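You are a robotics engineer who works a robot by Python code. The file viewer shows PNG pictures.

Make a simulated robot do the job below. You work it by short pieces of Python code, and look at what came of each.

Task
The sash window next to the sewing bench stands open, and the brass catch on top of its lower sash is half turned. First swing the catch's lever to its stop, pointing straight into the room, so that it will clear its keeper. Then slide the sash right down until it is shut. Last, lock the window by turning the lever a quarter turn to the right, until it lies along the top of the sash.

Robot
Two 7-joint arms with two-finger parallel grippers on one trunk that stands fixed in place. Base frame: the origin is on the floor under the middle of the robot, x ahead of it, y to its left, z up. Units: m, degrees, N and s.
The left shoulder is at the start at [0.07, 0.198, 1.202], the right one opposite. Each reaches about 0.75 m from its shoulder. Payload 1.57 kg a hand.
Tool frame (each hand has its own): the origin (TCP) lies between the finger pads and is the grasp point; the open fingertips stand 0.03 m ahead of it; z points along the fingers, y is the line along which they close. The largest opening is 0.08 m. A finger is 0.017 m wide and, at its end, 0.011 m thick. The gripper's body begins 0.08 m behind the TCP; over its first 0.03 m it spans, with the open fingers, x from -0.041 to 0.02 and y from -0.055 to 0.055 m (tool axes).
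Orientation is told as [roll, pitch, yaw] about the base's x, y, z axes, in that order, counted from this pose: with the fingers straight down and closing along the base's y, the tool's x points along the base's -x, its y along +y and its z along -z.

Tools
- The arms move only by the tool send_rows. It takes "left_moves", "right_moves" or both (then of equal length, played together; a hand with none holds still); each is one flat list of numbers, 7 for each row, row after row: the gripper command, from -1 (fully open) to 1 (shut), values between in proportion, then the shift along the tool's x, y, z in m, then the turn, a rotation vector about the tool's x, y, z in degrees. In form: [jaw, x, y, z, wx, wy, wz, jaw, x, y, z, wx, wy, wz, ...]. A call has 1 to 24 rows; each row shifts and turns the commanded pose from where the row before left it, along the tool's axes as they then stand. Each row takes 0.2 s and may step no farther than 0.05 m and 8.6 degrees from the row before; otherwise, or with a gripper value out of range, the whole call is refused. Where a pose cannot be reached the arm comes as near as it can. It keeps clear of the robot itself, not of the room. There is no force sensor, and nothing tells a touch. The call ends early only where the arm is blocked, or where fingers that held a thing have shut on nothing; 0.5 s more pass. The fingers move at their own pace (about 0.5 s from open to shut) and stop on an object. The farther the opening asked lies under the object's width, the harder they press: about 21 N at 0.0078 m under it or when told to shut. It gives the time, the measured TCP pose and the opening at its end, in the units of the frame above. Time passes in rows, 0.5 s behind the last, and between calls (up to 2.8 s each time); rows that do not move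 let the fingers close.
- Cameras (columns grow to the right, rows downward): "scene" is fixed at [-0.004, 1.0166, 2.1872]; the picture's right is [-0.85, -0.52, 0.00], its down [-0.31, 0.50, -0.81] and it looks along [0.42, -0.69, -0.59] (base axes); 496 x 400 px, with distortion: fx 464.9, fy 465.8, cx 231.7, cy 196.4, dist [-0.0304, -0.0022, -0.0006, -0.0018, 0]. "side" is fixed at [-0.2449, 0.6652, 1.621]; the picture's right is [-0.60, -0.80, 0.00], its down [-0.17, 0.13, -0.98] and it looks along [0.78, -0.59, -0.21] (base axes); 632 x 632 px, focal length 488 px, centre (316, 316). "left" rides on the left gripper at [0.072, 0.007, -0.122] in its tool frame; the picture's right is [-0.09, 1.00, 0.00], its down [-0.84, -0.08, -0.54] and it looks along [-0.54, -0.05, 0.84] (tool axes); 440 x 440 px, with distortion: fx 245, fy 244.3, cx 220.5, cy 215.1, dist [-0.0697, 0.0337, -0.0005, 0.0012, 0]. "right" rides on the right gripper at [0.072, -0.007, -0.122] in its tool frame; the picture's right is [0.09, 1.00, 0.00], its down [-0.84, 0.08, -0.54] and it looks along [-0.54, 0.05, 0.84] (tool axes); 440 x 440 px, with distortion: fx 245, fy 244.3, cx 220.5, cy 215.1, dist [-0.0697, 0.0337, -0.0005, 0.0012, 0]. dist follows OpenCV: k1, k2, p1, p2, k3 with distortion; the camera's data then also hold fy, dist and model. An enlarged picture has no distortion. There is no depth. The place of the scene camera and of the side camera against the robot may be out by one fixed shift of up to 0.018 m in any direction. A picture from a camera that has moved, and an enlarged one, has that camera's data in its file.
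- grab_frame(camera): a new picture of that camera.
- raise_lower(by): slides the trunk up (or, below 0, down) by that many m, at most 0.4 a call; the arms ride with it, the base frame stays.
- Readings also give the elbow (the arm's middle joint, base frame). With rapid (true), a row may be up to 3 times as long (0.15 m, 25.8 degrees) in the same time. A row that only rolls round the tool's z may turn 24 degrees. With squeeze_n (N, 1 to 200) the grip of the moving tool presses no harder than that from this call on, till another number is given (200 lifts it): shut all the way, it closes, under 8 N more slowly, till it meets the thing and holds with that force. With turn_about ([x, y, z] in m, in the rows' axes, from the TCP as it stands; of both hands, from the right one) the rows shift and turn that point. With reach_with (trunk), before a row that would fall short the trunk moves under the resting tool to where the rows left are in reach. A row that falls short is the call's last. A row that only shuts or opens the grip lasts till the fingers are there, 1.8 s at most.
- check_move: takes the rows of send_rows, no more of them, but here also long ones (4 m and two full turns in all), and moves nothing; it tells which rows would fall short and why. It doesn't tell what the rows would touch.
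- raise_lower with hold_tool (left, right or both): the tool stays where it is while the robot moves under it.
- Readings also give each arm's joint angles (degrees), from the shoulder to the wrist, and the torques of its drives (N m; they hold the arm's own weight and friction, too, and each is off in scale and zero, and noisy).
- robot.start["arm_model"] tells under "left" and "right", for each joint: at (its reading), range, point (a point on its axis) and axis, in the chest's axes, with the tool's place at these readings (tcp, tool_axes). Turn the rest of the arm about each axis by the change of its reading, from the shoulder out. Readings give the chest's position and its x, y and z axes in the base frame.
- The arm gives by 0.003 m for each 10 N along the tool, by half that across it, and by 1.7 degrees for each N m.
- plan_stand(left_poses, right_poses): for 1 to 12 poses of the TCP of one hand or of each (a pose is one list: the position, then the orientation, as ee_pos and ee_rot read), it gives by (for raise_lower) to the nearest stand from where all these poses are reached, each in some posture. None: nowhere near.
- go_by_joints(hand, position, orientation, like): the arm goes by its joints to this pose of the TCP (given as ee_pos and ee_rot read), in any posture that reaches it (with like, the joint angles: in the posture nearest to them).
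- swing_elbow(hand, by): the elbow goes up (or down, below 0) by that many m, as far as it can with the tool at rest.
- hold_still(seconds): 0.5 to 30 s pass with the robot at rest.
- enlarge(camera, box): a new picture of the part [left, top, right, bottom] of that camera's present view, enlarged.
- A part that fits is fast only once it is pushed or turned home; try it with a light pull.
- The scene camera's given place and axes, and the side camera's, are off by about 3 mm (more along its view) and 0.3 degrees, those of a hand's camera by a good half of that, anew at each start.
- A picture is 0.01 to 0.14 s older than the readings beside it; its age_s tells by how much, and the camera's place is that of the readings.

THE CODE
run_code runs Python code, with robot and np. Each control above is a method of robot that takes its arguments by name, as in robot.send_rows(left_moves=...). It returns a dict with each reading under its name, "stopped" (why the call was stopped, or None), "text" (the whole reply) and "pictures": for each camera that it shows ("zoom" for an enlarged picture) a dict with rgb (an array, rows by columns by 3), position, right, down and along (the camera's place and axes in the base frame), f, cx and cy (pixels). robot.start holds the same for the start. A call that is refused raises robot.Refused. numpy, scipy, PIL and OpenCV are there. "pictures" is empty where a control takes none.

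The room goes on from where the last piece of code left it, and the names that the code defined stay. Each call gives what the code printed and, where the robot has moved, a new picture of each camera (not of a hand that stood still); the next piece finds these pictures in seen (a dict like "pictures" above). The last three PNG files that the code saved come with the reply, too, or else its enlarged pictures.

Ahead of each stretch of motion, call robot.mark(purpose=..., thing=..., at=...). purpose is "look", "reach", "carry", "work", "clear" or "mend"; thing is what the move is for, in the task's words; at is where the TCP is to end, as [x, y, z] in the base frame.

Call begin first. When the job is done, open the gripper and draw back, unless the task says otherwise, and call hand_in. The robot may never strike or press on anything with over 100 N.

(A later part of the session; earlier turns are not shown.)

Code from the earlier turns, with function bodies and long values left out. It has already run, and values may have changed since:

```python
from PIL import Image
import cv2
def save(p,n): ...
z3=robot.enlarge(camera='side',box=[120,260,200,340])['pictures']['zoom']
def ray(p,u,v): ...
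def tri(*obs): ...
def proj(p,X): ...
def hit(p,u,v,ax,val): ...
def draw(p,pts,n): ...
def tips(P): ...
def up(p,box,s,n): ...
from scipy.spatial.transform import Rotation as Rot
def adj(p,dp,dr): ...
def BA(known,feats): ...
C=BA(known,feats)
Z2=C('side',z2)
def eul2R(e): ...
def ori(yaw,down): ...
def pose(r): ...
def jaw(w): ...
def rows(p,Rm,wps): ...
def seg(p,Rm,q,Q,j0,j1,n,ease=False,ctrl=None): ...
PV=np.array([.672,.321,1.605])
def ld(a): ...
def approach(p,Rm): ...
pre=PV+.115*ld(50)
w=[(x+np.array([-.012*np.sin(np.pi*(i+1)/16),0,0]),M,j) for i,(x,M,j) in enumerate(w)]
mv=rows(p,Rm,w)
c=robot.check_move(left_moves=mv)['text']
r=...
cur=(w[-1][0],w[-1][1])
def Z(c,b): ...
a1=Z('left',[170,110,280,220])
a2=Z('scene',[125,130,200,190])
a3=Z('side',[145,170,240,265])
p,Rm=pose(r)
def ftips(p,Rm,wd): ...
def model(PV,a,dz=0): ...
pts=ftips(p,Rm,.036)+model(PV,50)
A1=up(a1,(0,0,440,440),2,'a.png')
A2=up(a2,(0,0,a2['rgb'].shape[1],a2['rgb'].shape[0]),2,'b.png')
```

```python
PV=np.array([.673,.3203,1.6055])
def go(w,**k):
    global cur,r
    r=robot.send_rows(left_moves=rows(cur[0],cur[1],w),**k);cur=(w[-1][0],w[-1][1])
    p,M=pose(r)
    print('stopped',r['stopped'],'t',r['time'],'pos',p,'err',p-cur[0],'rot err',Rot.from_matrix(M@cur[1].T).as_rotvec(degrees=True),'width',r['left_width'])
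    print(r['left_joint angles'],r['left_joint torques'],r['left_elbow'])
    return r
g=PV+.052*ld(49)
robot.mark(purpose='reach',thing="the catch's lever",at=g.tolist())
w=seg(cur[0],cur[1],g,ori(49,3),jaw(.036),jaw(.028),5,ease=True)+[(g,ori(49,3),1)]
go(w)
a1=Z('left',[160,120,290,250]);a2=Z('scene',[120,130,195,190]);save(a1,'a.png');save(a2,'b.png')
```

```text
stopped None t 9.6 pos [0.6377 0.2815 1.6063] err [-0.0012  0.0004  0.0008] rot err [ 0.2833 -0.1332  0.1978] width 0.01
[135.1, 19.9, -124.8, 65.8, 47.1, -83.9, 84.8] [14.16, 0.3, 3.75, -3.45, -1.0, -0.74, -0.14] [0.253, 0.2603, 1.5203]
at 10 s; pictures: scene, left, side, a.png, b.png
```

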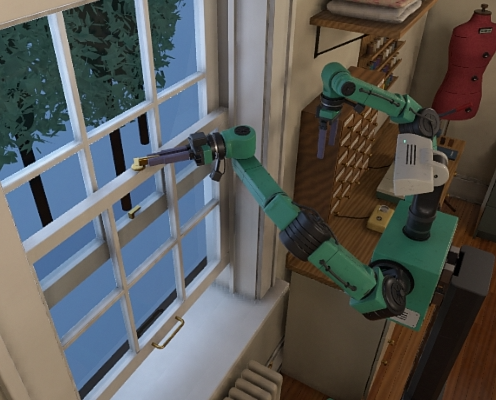

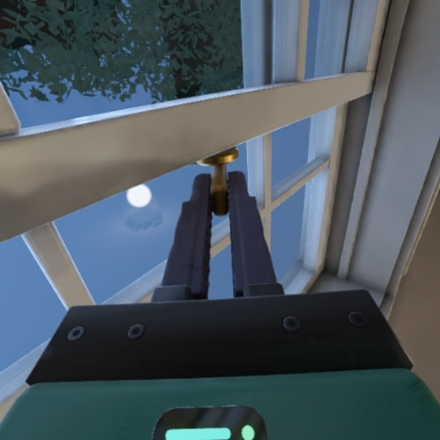

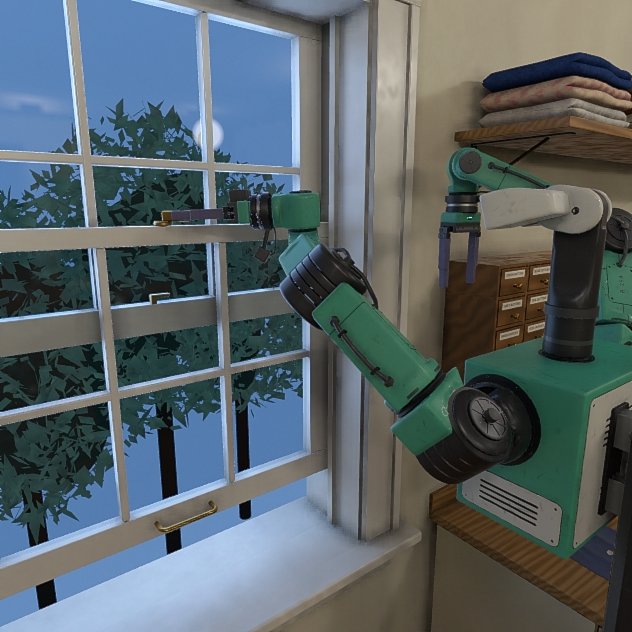

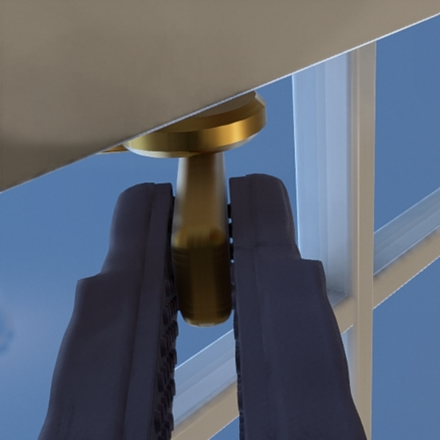

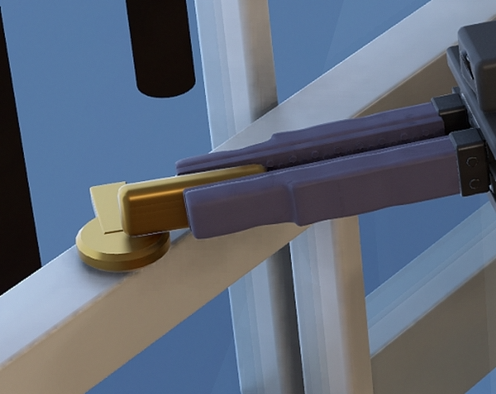

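```python
PV=np.array([.6724,.3208,1.6058])
n=11
ts=[.5*t+.5*(3*t*t-2*t**3) for t in np.arange(1,n+1)/n]
w=[(PV+.052*ld(a),ori(a,3),1) for a in [49+(-1.5-49)*t for t in ts]]
c=robot.check_move(left_moves=rows(cur[0],cur[1],w))['text'];print(c)
if 'every row' in c:
    robot.mark(purpose='work',thing="the catch's lever",at=w[-1][0].tolist())
    go(w)
    a1=Z('left',[150,110,290,250]);a2=Z('scene',[118,140,188,196]);a3=Z('side',[130,170,225,265])
    A1=up(a1,(0,0,440,440),2,'a.png');A2=up(a2,(0,0,a2['rgb'].shape[1],a2['rgb'].shape[0]),2,'b.png');save(a3,'c.png')
```

```text
every row is in reach
stopped None t 12.1 pos [0.6206 0.3233 1.6075] err [0.0002 0.0011 0.0017] rot err [0.0867 0.1976 1.2978] width 0.0101
[145.0, 60.9, -117.5, 93.8, 60.3, -38.2, 51.5] [10.85, -5.09, 6.33, -1.32, -0.66, 0.23, -0.18] [0.1616, 0.4058, 1.4652]
at 12 s; pictures: scene, left, side, a.png, b.png, c.png
```

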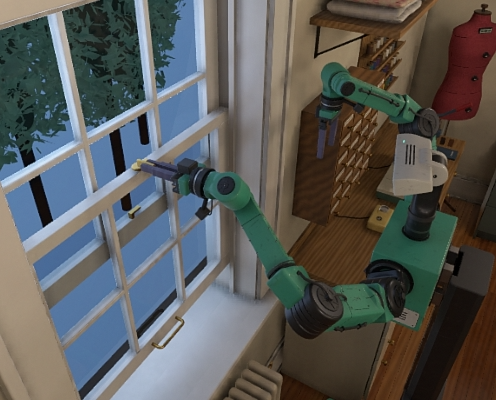

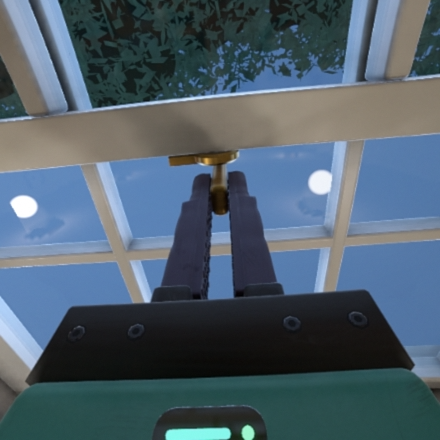

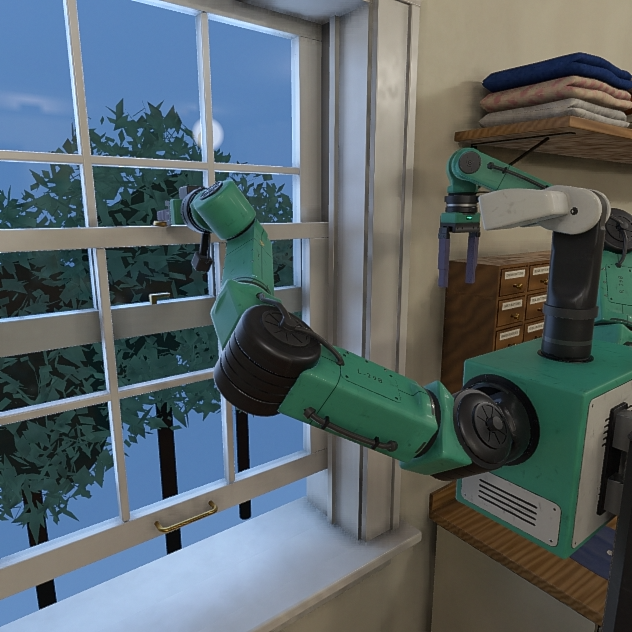

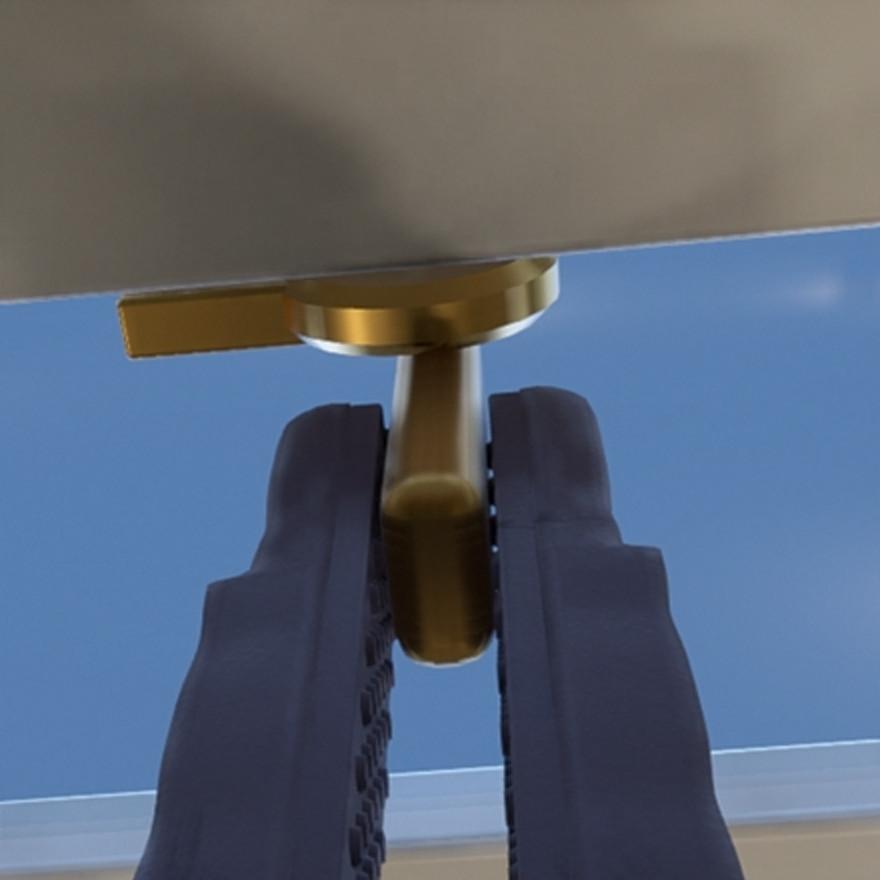

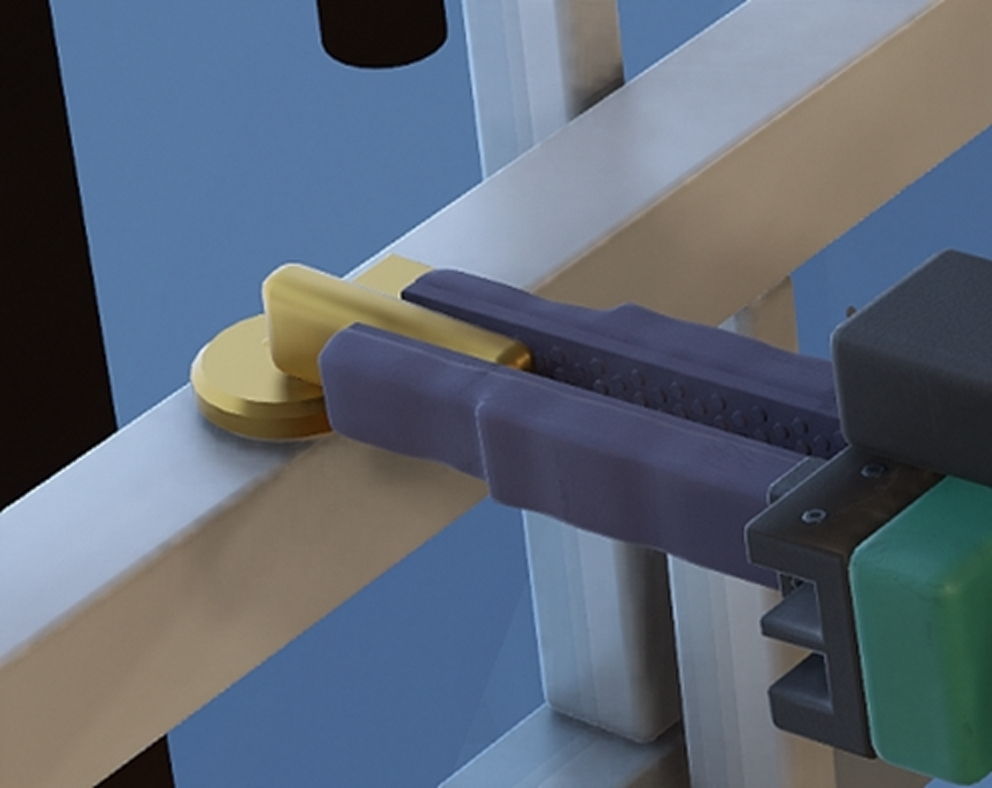

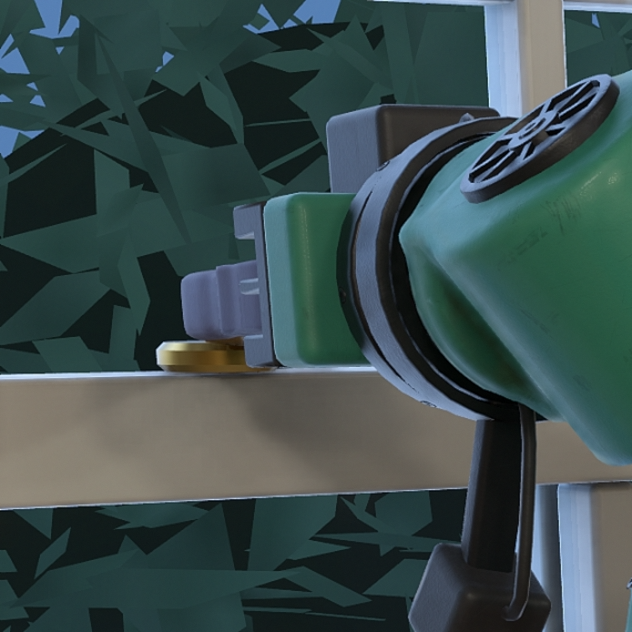

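```python
def edge_line(p,a,b,hw=5,n=30):
    g=cv2.GaussianBlur(p['rgb'].astype(np.float32),(0,0),1)
    from scipy.ndimage import map_coordinates as mc
    a=np.array(a,float);b=np.array(b,float);d=(b-a)/np.linalg.norm(b-a);nn=np.array([-d[1],d[0]]);P=[]
    ss=np.arange(-hw,hw+.01,.25)
    for t in np.linspace(0,1,n):
        c=a+(b-a)*t;xy=c+ss[:,None]*nn
        v=np.stack([mc(g[...,k],[xy[:,1],xy[:,0]],order=1) for k in range(3)],1)
        gr=np.linalg.norm(np.gradient(v,axis=0),axis=1)**4
        P.append(c+nn*(gr@ss/gr.sum()))
    return np.array(P)
def ang(p,a,b,z,**k):
    P=np.array([hit(p,u,v,2,z) for u,v in edge_line(p,a,b,**k)])
    d=np.linalg.svd(P-P.mean(0))[2][0]
    return round(np.degrees(np.arctan2(d[1],d[0]))%180,2),P.mean(0)
print('rail',ang(A1,(0,303),(270,278),1.5855),ang(A1,(580,250),(870,224),1.5855))
print('tongue',ang(A1,(140,357),(285,346),1.594))
B=C('scene',A2)
print('rail',ang(B,(10,506),(180,390),1.5855),ang(B,(350,271),(470,190),1.5855))
print('tongue',ang(B,(352,281),(388,257),1.594,hw=4))
print('lever',ang(B,(310,268),(395,299),1.613,hw=4), ang(B,(420,307),(510,339),1.613,hw=4))
p,M=pose(r);print(np.degrees(np.arctan2(M[1,2],M[0,2])))
```

```text
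rail (np.float64(94.05), array([0.6568, 0.2895, 1.5855])) (np.float64(91.24), array([0.6567, 0.3527, 1.5855]))
tongue (np.float64(90.84), array([0.6604, 0.296 , 1.594 ]))
rail (np.float64(90.05), array([0.6912, 0.3516, 1.5855])) (np.float64(90.03), array([0.6912, 0.2691, 1.5855]))
tongue (np.float64(89.75), array([0.679 , 0.2933, 1.594 ]))
lever (np.float64(177.79), array([0.6563, 0.3215, 1.613 ])) (np.float64(179.39), array([0.6323, 0.3214, 1.613 ]))
-0.1976585664658181
at 12 s; pictures: none, as the robot has not moved
```

```python
from scipy.interpolate import CubicSpline
EO=np.array([.0085,0,.03])
def tcpE(E,M):return np.array(E)-M@EO
E0=cur[0]+cur[1]@EO;print(E0)
Es=[[.650,.3222,1.603],[.650,.3225,1.614],[.652,.325,1.623],[.658,.335,1.627],[.666,.349,1.626],[.673,.361,1.620],[.677,.366,1.609],[.678,.367,1.599],[.678,.367,1.593]]
dn=[4,6,8,10,12,14,16,17.5,18]
js=[jaw(.026)]*4+[1]*5
w=[(tcpE(E,ori(-1,d)),ori(-1,d),j) for E,d,j in zip(Es,dn,js)]
c=robot.check_move(left_moves=rows(cur[0],cur[1],w))['text'];print(c)
if 'every row' in c:
    robot.mark(purpose='clear',thing="the catch's lever",at=cur[0].tolist())
    go([(cur[0],cur[1],jaw(.026))])
    if r['left_width']>.022:
        robot.mark(purpose='reach',thing="the lower sash",at=w[-1][0].tolist())
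        go(w)
    a1=Z('left',[90,90,290,290]);a2=Z('scene',[100,135,185,203]);a3=Z('side',[110,170,205,265])
    A1=up(a1,(0,0,440,440),2,'a.png');A2=up(a2,(0,0,a2['rgb'].shape[1],a2['rgb'].shape[0]),2,'b.png');save(a3,'c.png')
```

```text
[0.6499 0.3214 1.5957]
every row is in reach
stopped None t 13.7 pos [0.6175 0.323  1.6081] err [-0.0029  0.0008  0.0023] rot err [0.0661 0.1979 0.2984] width 0.0261
[145.1, 61.0, -117.3, 93.6, 62.1, -37.7, 49.8] [10.8, -6.02, 6.52, -1.49, -0.92, 0.35, -0.1] [0.1632, 0.4077, 1.4658]
stopped None t 16.4 pos [0.6485 0.3689 1.613 ] err [-0.0036  0.0014  0.0026] rot err [ 0.2441 -0.1058  0.0611] width 0.0
[140.7, 43.8, -110.8, 58.9, 95.8, -51.2, 15.2] [11.15, -5.7, 4.69, -1.22, -0.86, 0.7, -0.13] [0.2004, 0.3514, 1.5031]
at 16 s; pictures: scene, left, side, a.png, b.png, c.png
```

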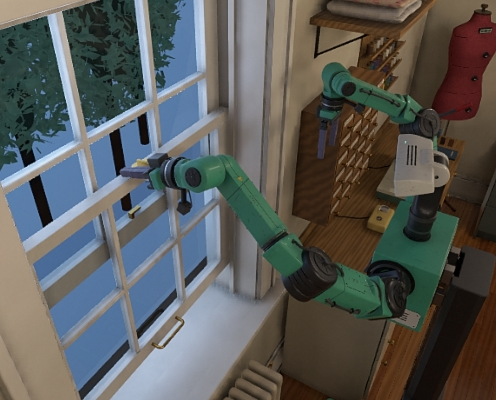

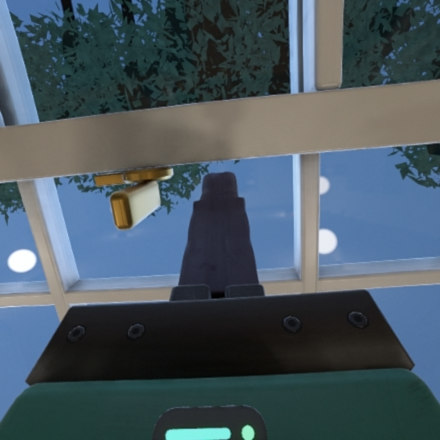

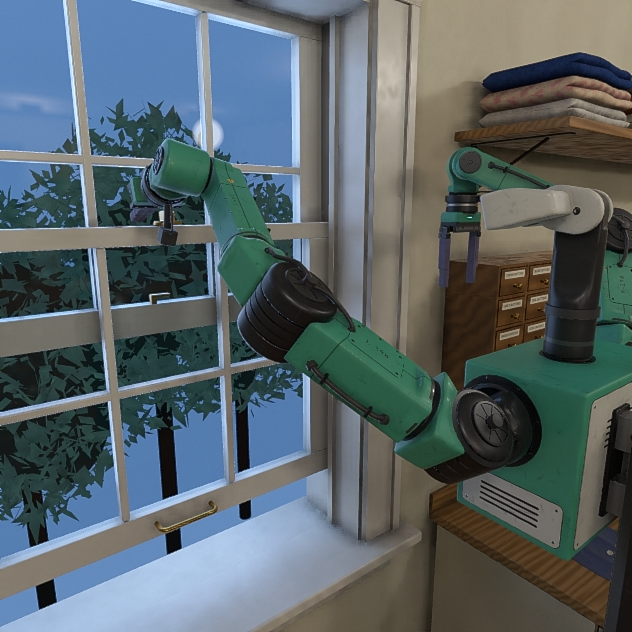

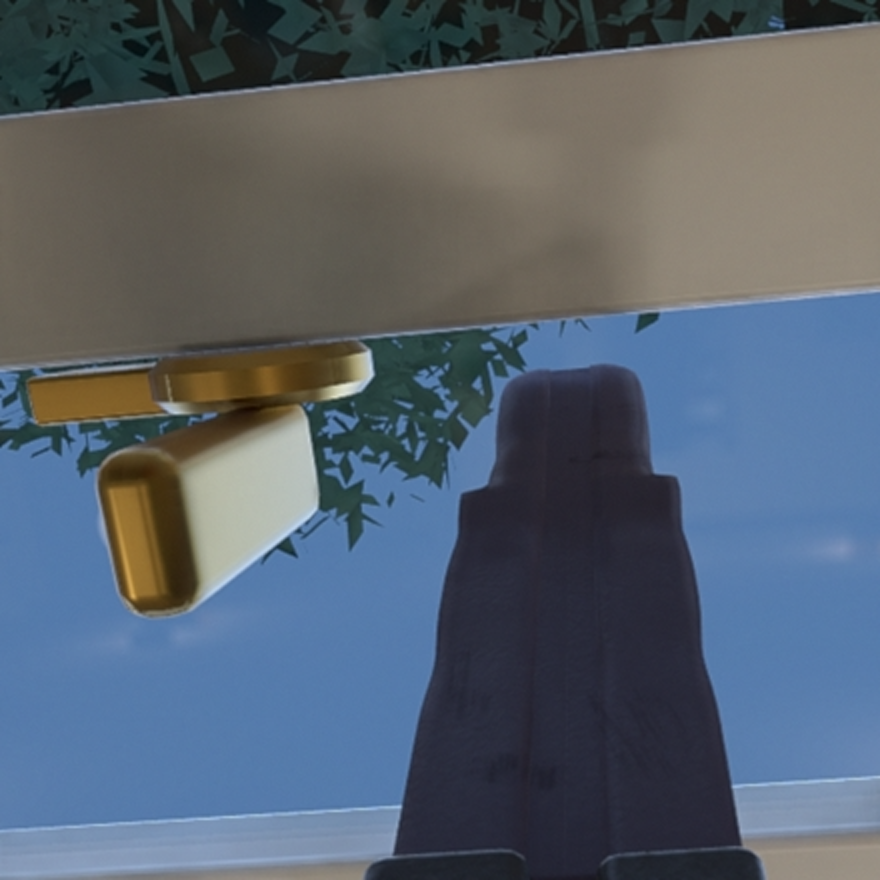

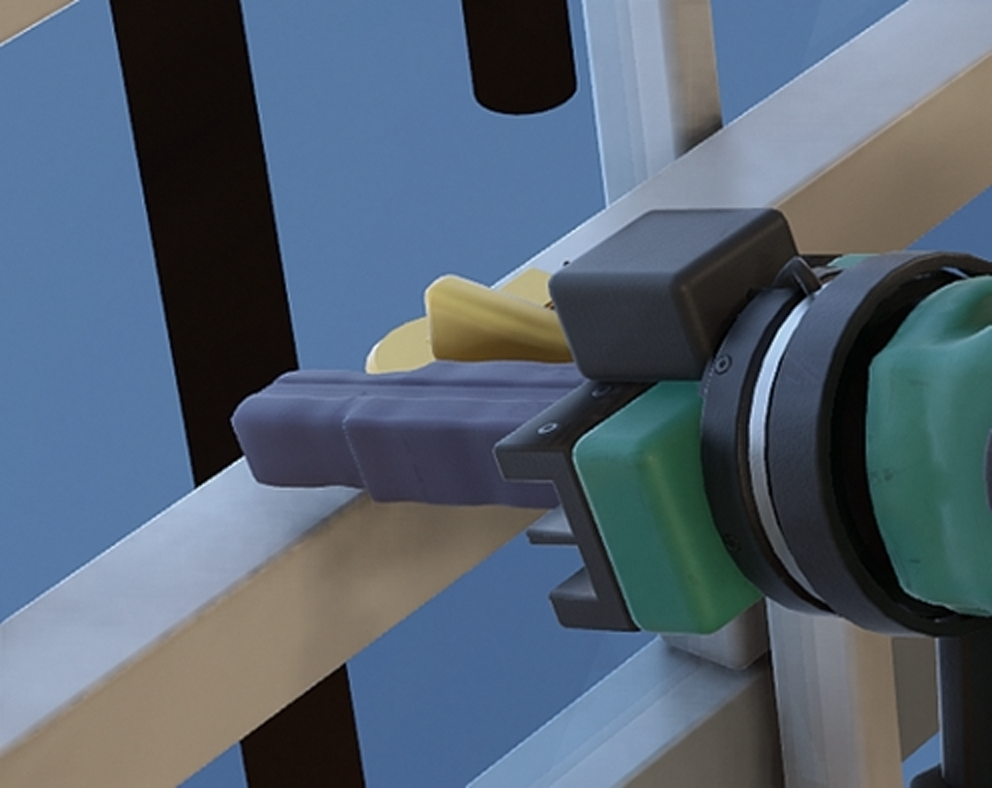

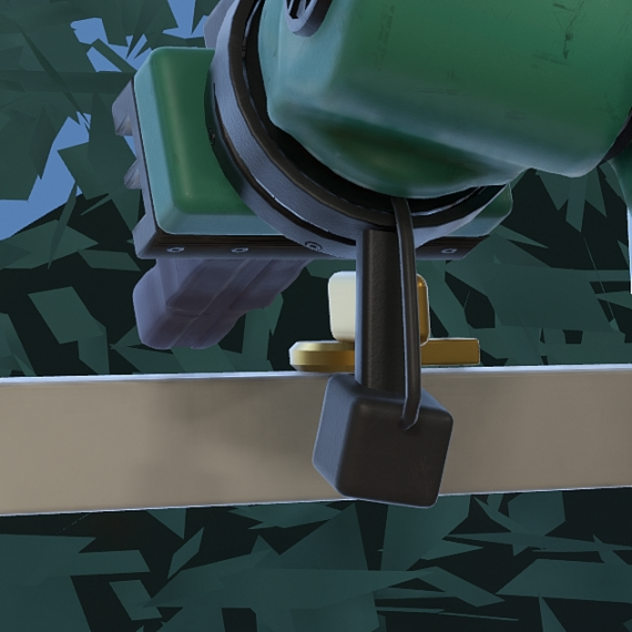

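```python
print('tongue',ang(C('scene',A2),(500,289),(530,269),1.594,hw=4))
cur=pose(r);E0=cur[0]+cur[1]@EO;print(E0)
steps=np.array([5,5,5,8,11,13,14,14,14,14,14,13,11,8,5,3.])/1000
M=ori(-1,18);w=[]
for i,s in enumerate(np.cumsum(steps)):
    w.append((tcpE([E0[0]+.002*min(1,(i+1)/2),E0[1],E0[2]-s],M),M,1))
print(w[-1][0]+M@EO)
c=robot.check_move(left_moves=rows(cur[0],cur[1],w))['text'];print(c)
if 'every row' in c:
    robot.mark(purpose='work',thing="the lower sash",at=w[-1][0].tolist())
    go(w)
    a1=Z('left',[80,90,280,290]);a2=Z('scene',[105,180,190,248]);a3=Z('side',[110,250,205,345])
    A1=up(a1,(0,0,440,440),2,'a.png');A2=up(a2,(0,0,a2['rgb'].shape[1],a2['rgb'].shape[0]),2,'b.png');save(a3,'c.png')
```

```text
tongue (np.float64(89.12), array([0.6793, 0.2927, 1.594 ]))
[0.6744 0.3685 1.5957]
[0.6764 0.3685 1.4387]
every row is in reach
stopped None t 20.0 pos [0.6503 0.3675 1.4641] err [-0.0002 -0.0015  0.0081] rot err [ 0.0363 -1.4008  0.291 ] width 0.0
[133.8, 66.0, -120.7, 93.1, 65.6, -34.3, 43.0] [2.74, -5.11, 0.14, 1.54, 0.99, -1.65, -0.11] [0.1681, 0.4177, 1.4349]
at 20 s; pictures: scene, left, side, a.png, b.png, c.png
```

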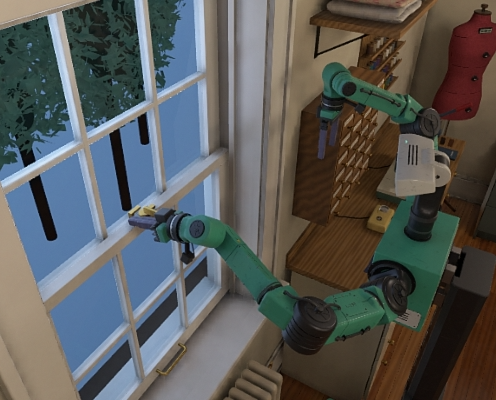

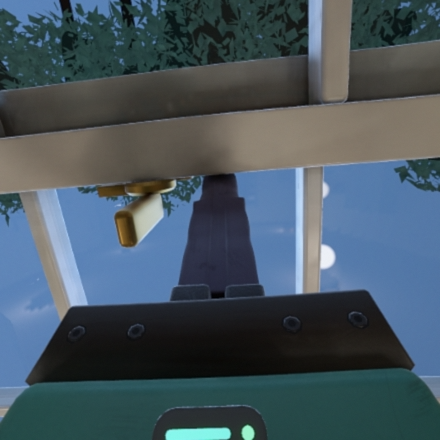

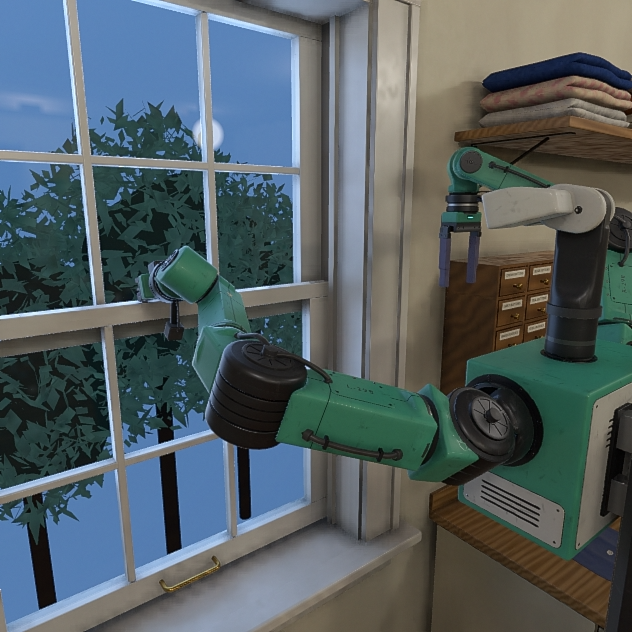

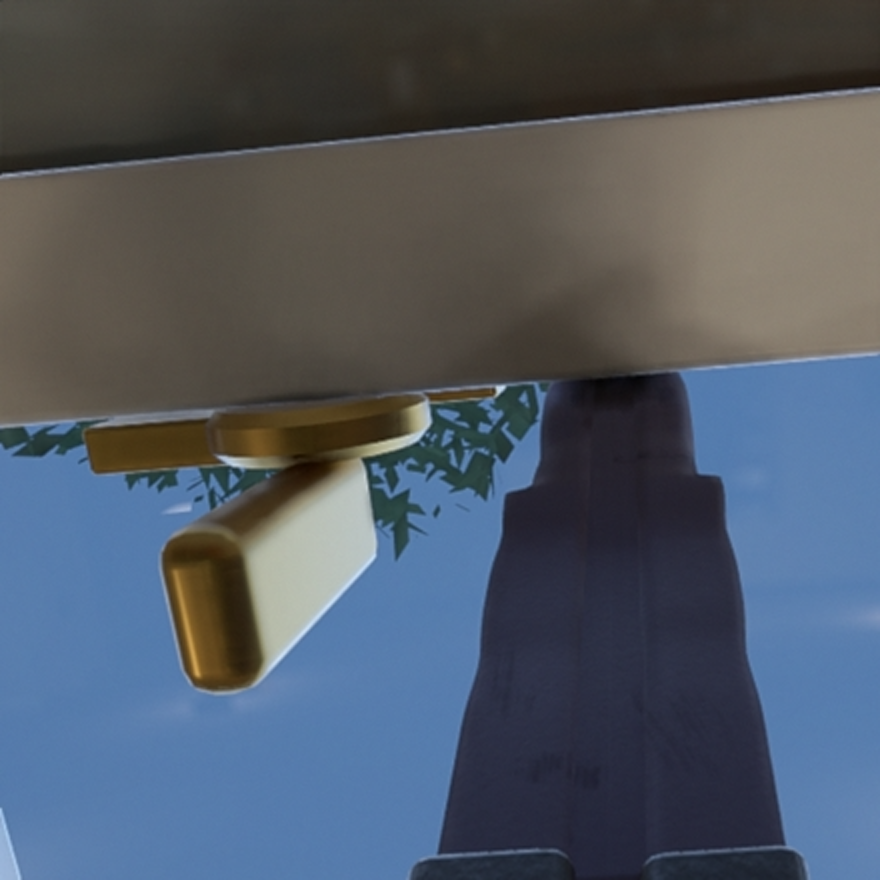

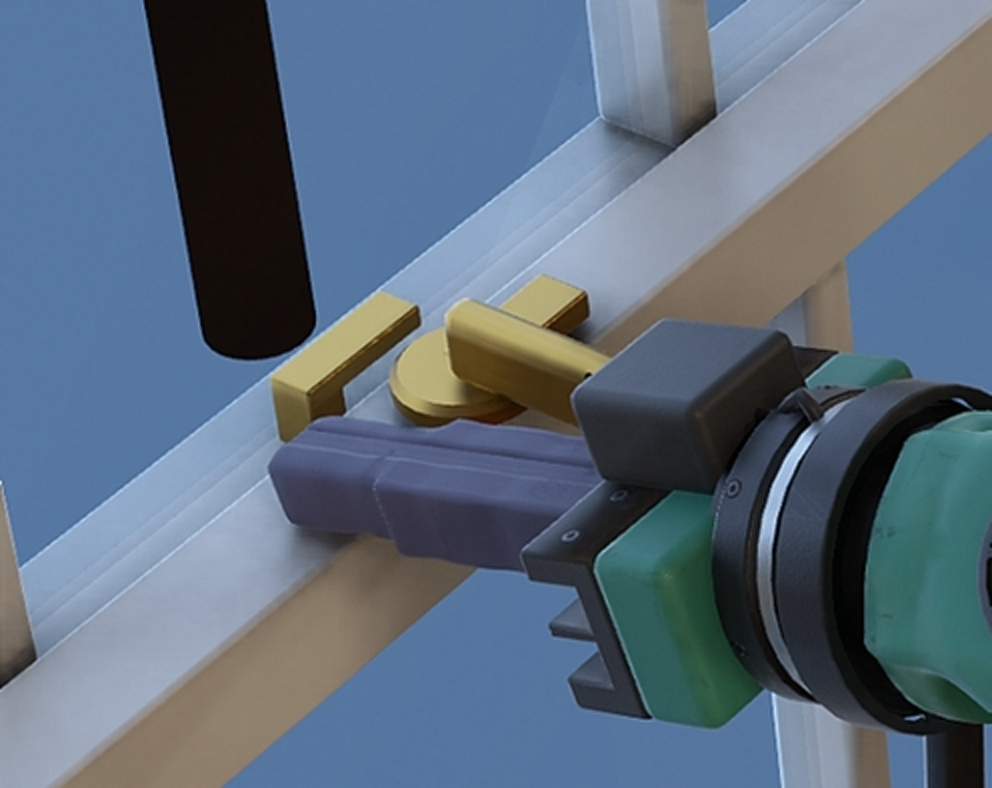

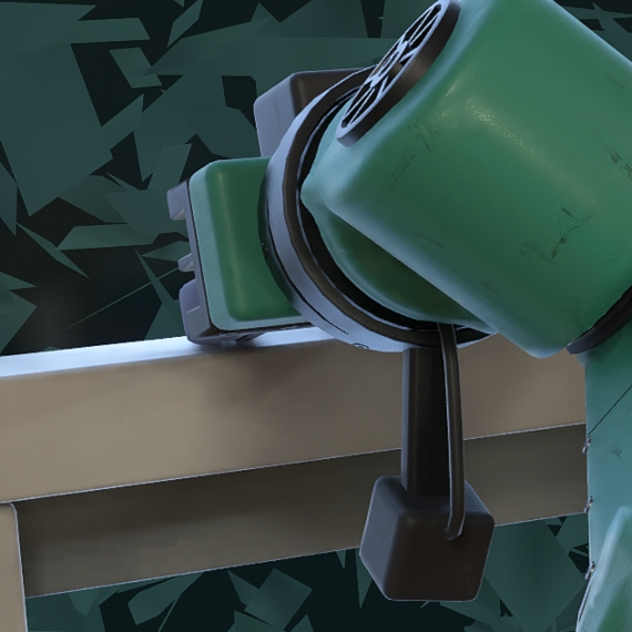

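```python
b1=Z('side',[270,470,360,560]);b2=Z('side',[145,530,235,620]);b3=Z('scene',[180,265,250,321])
save(b1,'a.png');save(b2,'b.png');B3=up(b3,(0,0,b3['rgb'].shape[1],b3['rgb'].shape[0]),2,'c.png')
A3=C('side',a3)
print(hit(A3,0,376,0,.657),hit(A3,0,501,0,.657))
print('before',hit(Z2,0,370,0,.657),hit(Z2,0,524,0,.657))
p,M=pose(r);print(p+M@EO)
```

```text
[0.657  0.4339 1.4466] [0.657  0.4368 1.4124]
before [0.657  0.3789 1.5858] [0.657  0.3817 1.5512]
[0.6766 0.3672 1.4474]
at 20 s; pictures: a.png, b.png, c.png
```

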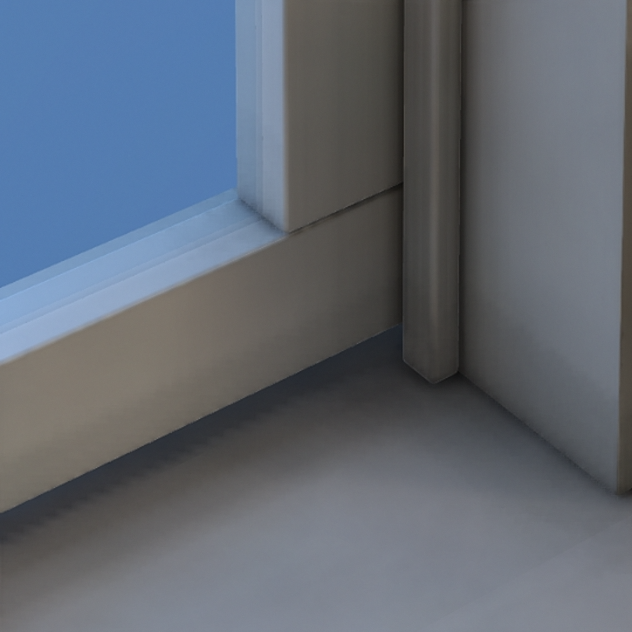

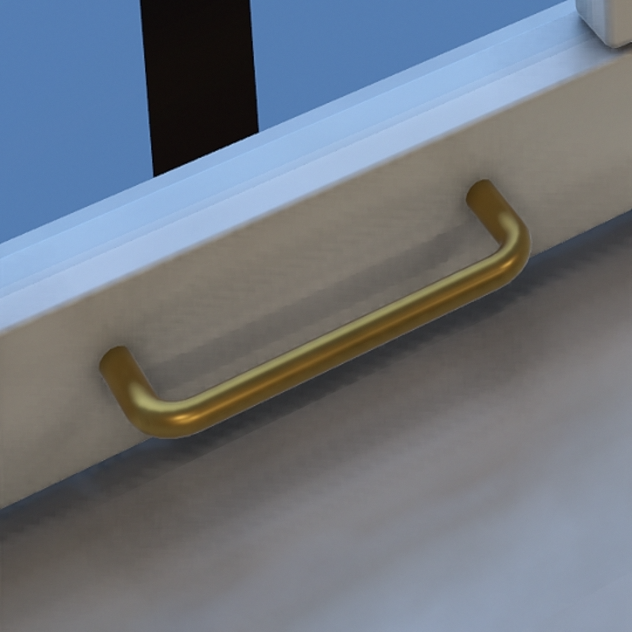

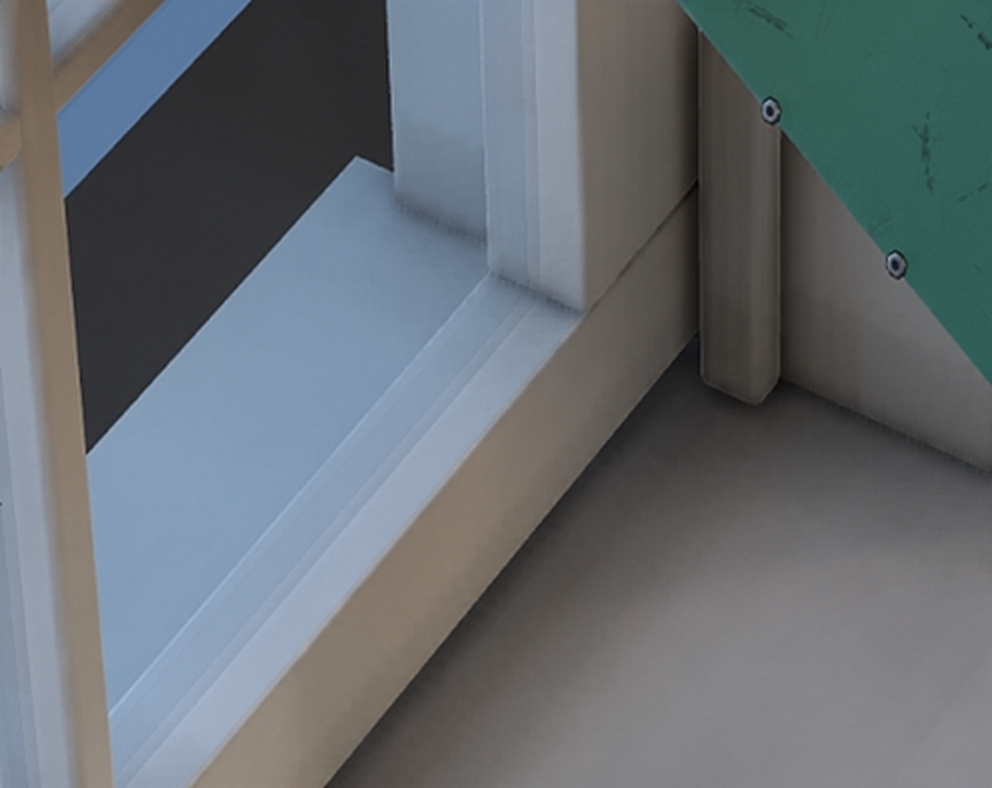

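```python
w=[(cur[0]-[0,0,s],cur[1],1) for s in (.004,.009,.0135,.0165,.0185)]
robot.mark(purpose='work',thing="the lower sash",at=w[-1][0].tolist())
go(w)
p,M=pose(r);print(p+M@EO)
b1=Z('side',[270,470,360,560]);a2=Z('scene',[105,180,190,248]);a3=Z('side',[110,250,205,345])
save(b1,'a.png');A2=up(a2,(0,0,a2['rgb'].shape[1],a2['rgb'].shape[0]),2,'b.png');save(a3,'c.png')
```

```text
stopped None t 21.1 pos [0.6506 0.3673 1.453 ] err [ 0.0001 -0.0017  0.0155] rot err [ 0.1184 -2.5031  0.0747] width 0.0
[131.8, 67.7, -120.7, 94.8, 60.4, -32.4, 46.5] [-4.58, -4.2, -5.38, 5.16, 2.61, -3.01, -0.02] [0.1684, 0.4232, 1.4256]
[0.6772 0.3669 1.4368]
at 21 s; pictures: scene, left, side, a.png, b.png, c.png
```

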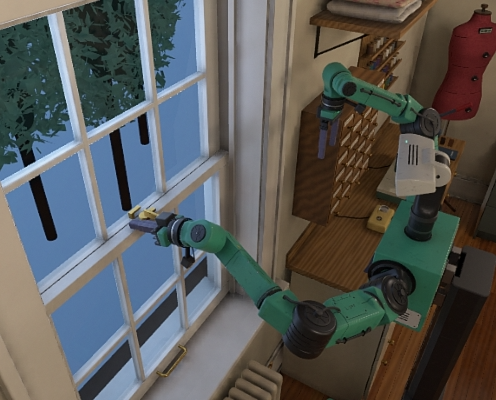

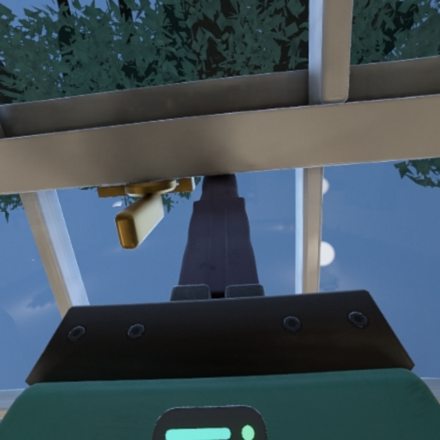

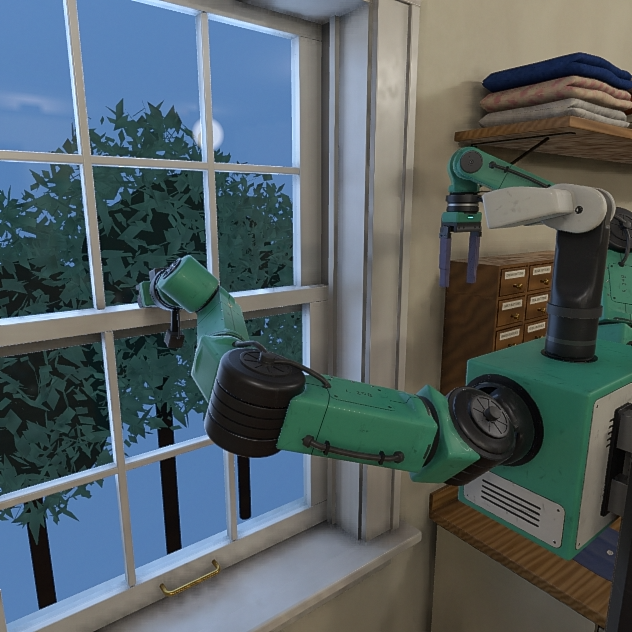

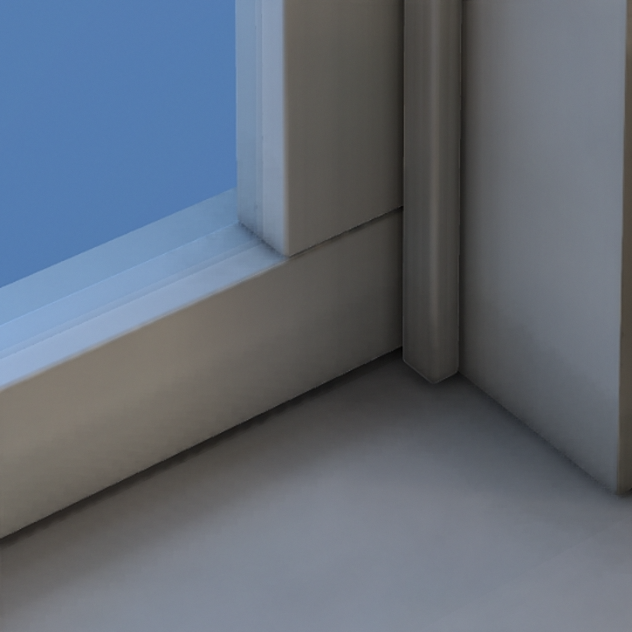

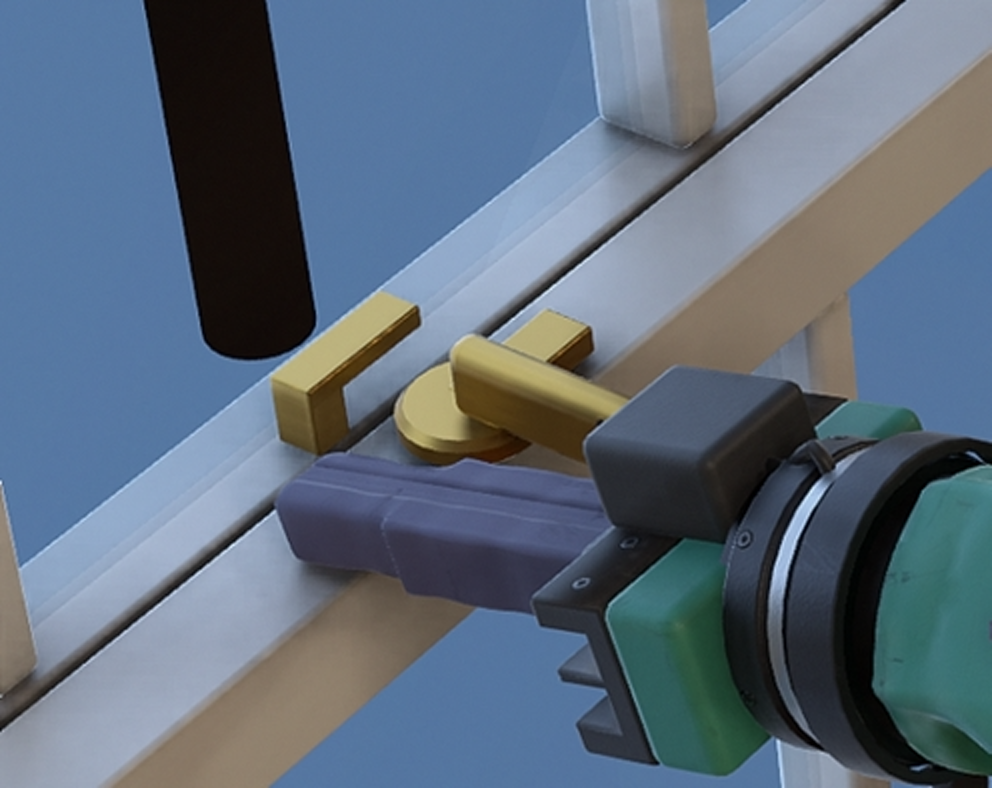

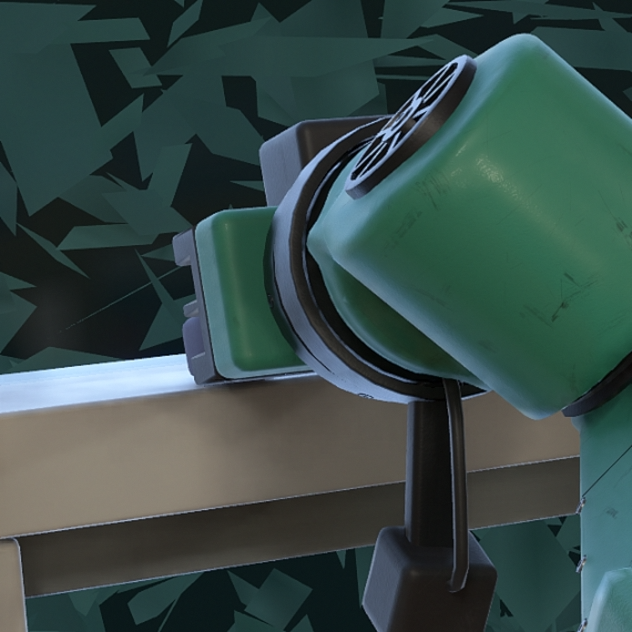

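```python
b1=Z('side',[305,500,345,540]);
im=np.clip(b1['rgb'].astype(float)*2.2,0,255).astype(np.uint8);Image.fromarray(im).save('a.png')
b2=Z('side',[80,290,125,335]);save(b2,'b.png')
b3=Z('left',[90,140,210,260]);B3=up(b3,(0,0,440,440),2,'c.png')
A3=C('side',a3)
print(hit(A3,0,413,0,.657),hit(A3,0,538,0,.657))
Z3=C('side',z3)
print('meeting rail',hit(Z3,0,385,0,.695),hit(Z3,0,622,0,.695),hit(Z3,252,350,0,.698),hit(Z3,292,296,0,.698),hit(Z3,248,278,0,.698))
```

```text
[0.657  0.4348 1.4365] [0.657  0.4377 1.4022]
meeting rail [0.695 0.407 1.433] [0.695  0.4118 1.3751] [0.698  0.3454 1.4338] [0.698  0.3344 1.4462] [0.698  0.3451 1.4519]
at 21 s; pictures: a.png, b.png, c.png
```

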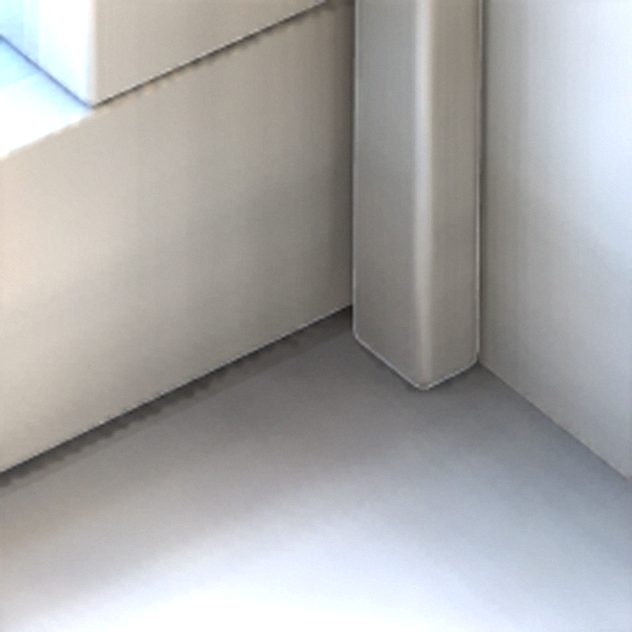

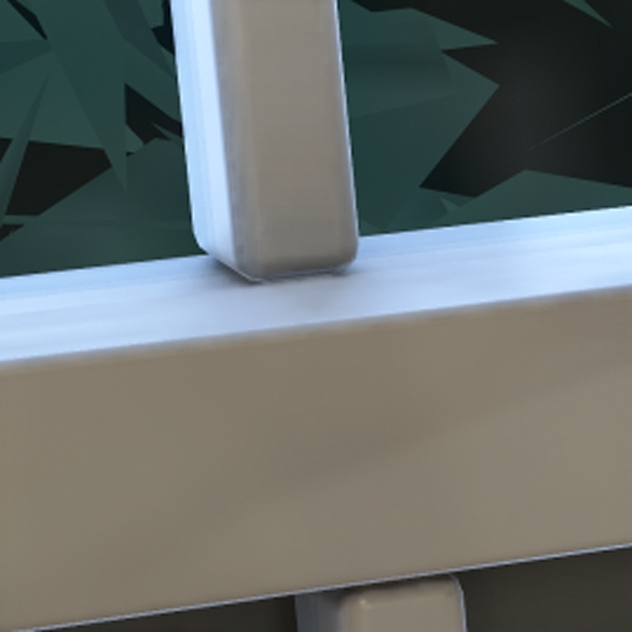

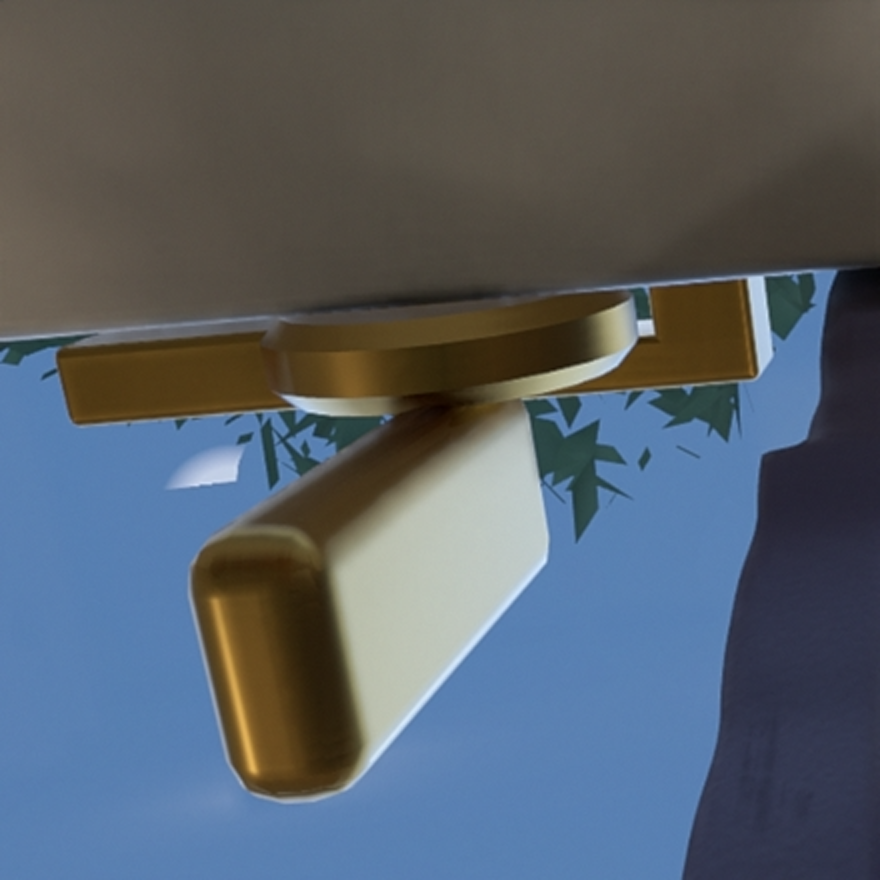

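```python
def railz():
    q=Z('side',[20,290,100,370]);Q=C('side',q)
    a=proj(Q,[.657,.56,zguess]);b=proj(Q,[.657,.48,zguess])
    P=np.array([hit(Q,u,v,0,.657) for u,v in edge_line(Q,a,b,hw=22)])
    return np.median(P[:,2]),P[:,2].std()
zguess=1.401
print('before',railz())
w=[(cur[0]-[0,0,s],cur[1],1) for s in (.0025,.005,.007)]
robot.mark(purpose='work',thing="the lower sash",at=w[-1][0].tolist())
go(w)
p,M=pose(r);print(p+M@EO);print('after',railz())
b1=Z('side',[305,500,345,540]);
im=np.clip(b1['rgb'].astype(float)*2.2,0,255).astype(np.uint8);Image.fromarray(im).save('a.png')
b3=Z('left',[90,140,210,260]);B3=up(b3,(0,0,440,440),2,'c.png')
```

```text
before (np.float64(1.4018978928758568), np.float64(1.1283865997829948e-05))
stopped None t 22.0 pos [0.6504 0.3667 1.4531] err [-0.0001 -0.0023  0.0226] rot err [ 0.2652 -3.6083  0.149 ] width 0.0
[130.8, 68.4, -120.4, 95.2, 57.4, -31.1, 48.6] [-11.27, -3.22, -11.3, 7.25, 3.92, -4.28, 0.01] [0.1671, 0.4214, 1.4215]
[0.6773 0.3664 1.4374]
after (np.float64(1.4018982135926894), np.float64(1.1760279025269924e-05))
at 22 s; pictures: scene, side, a.png, c.png
```

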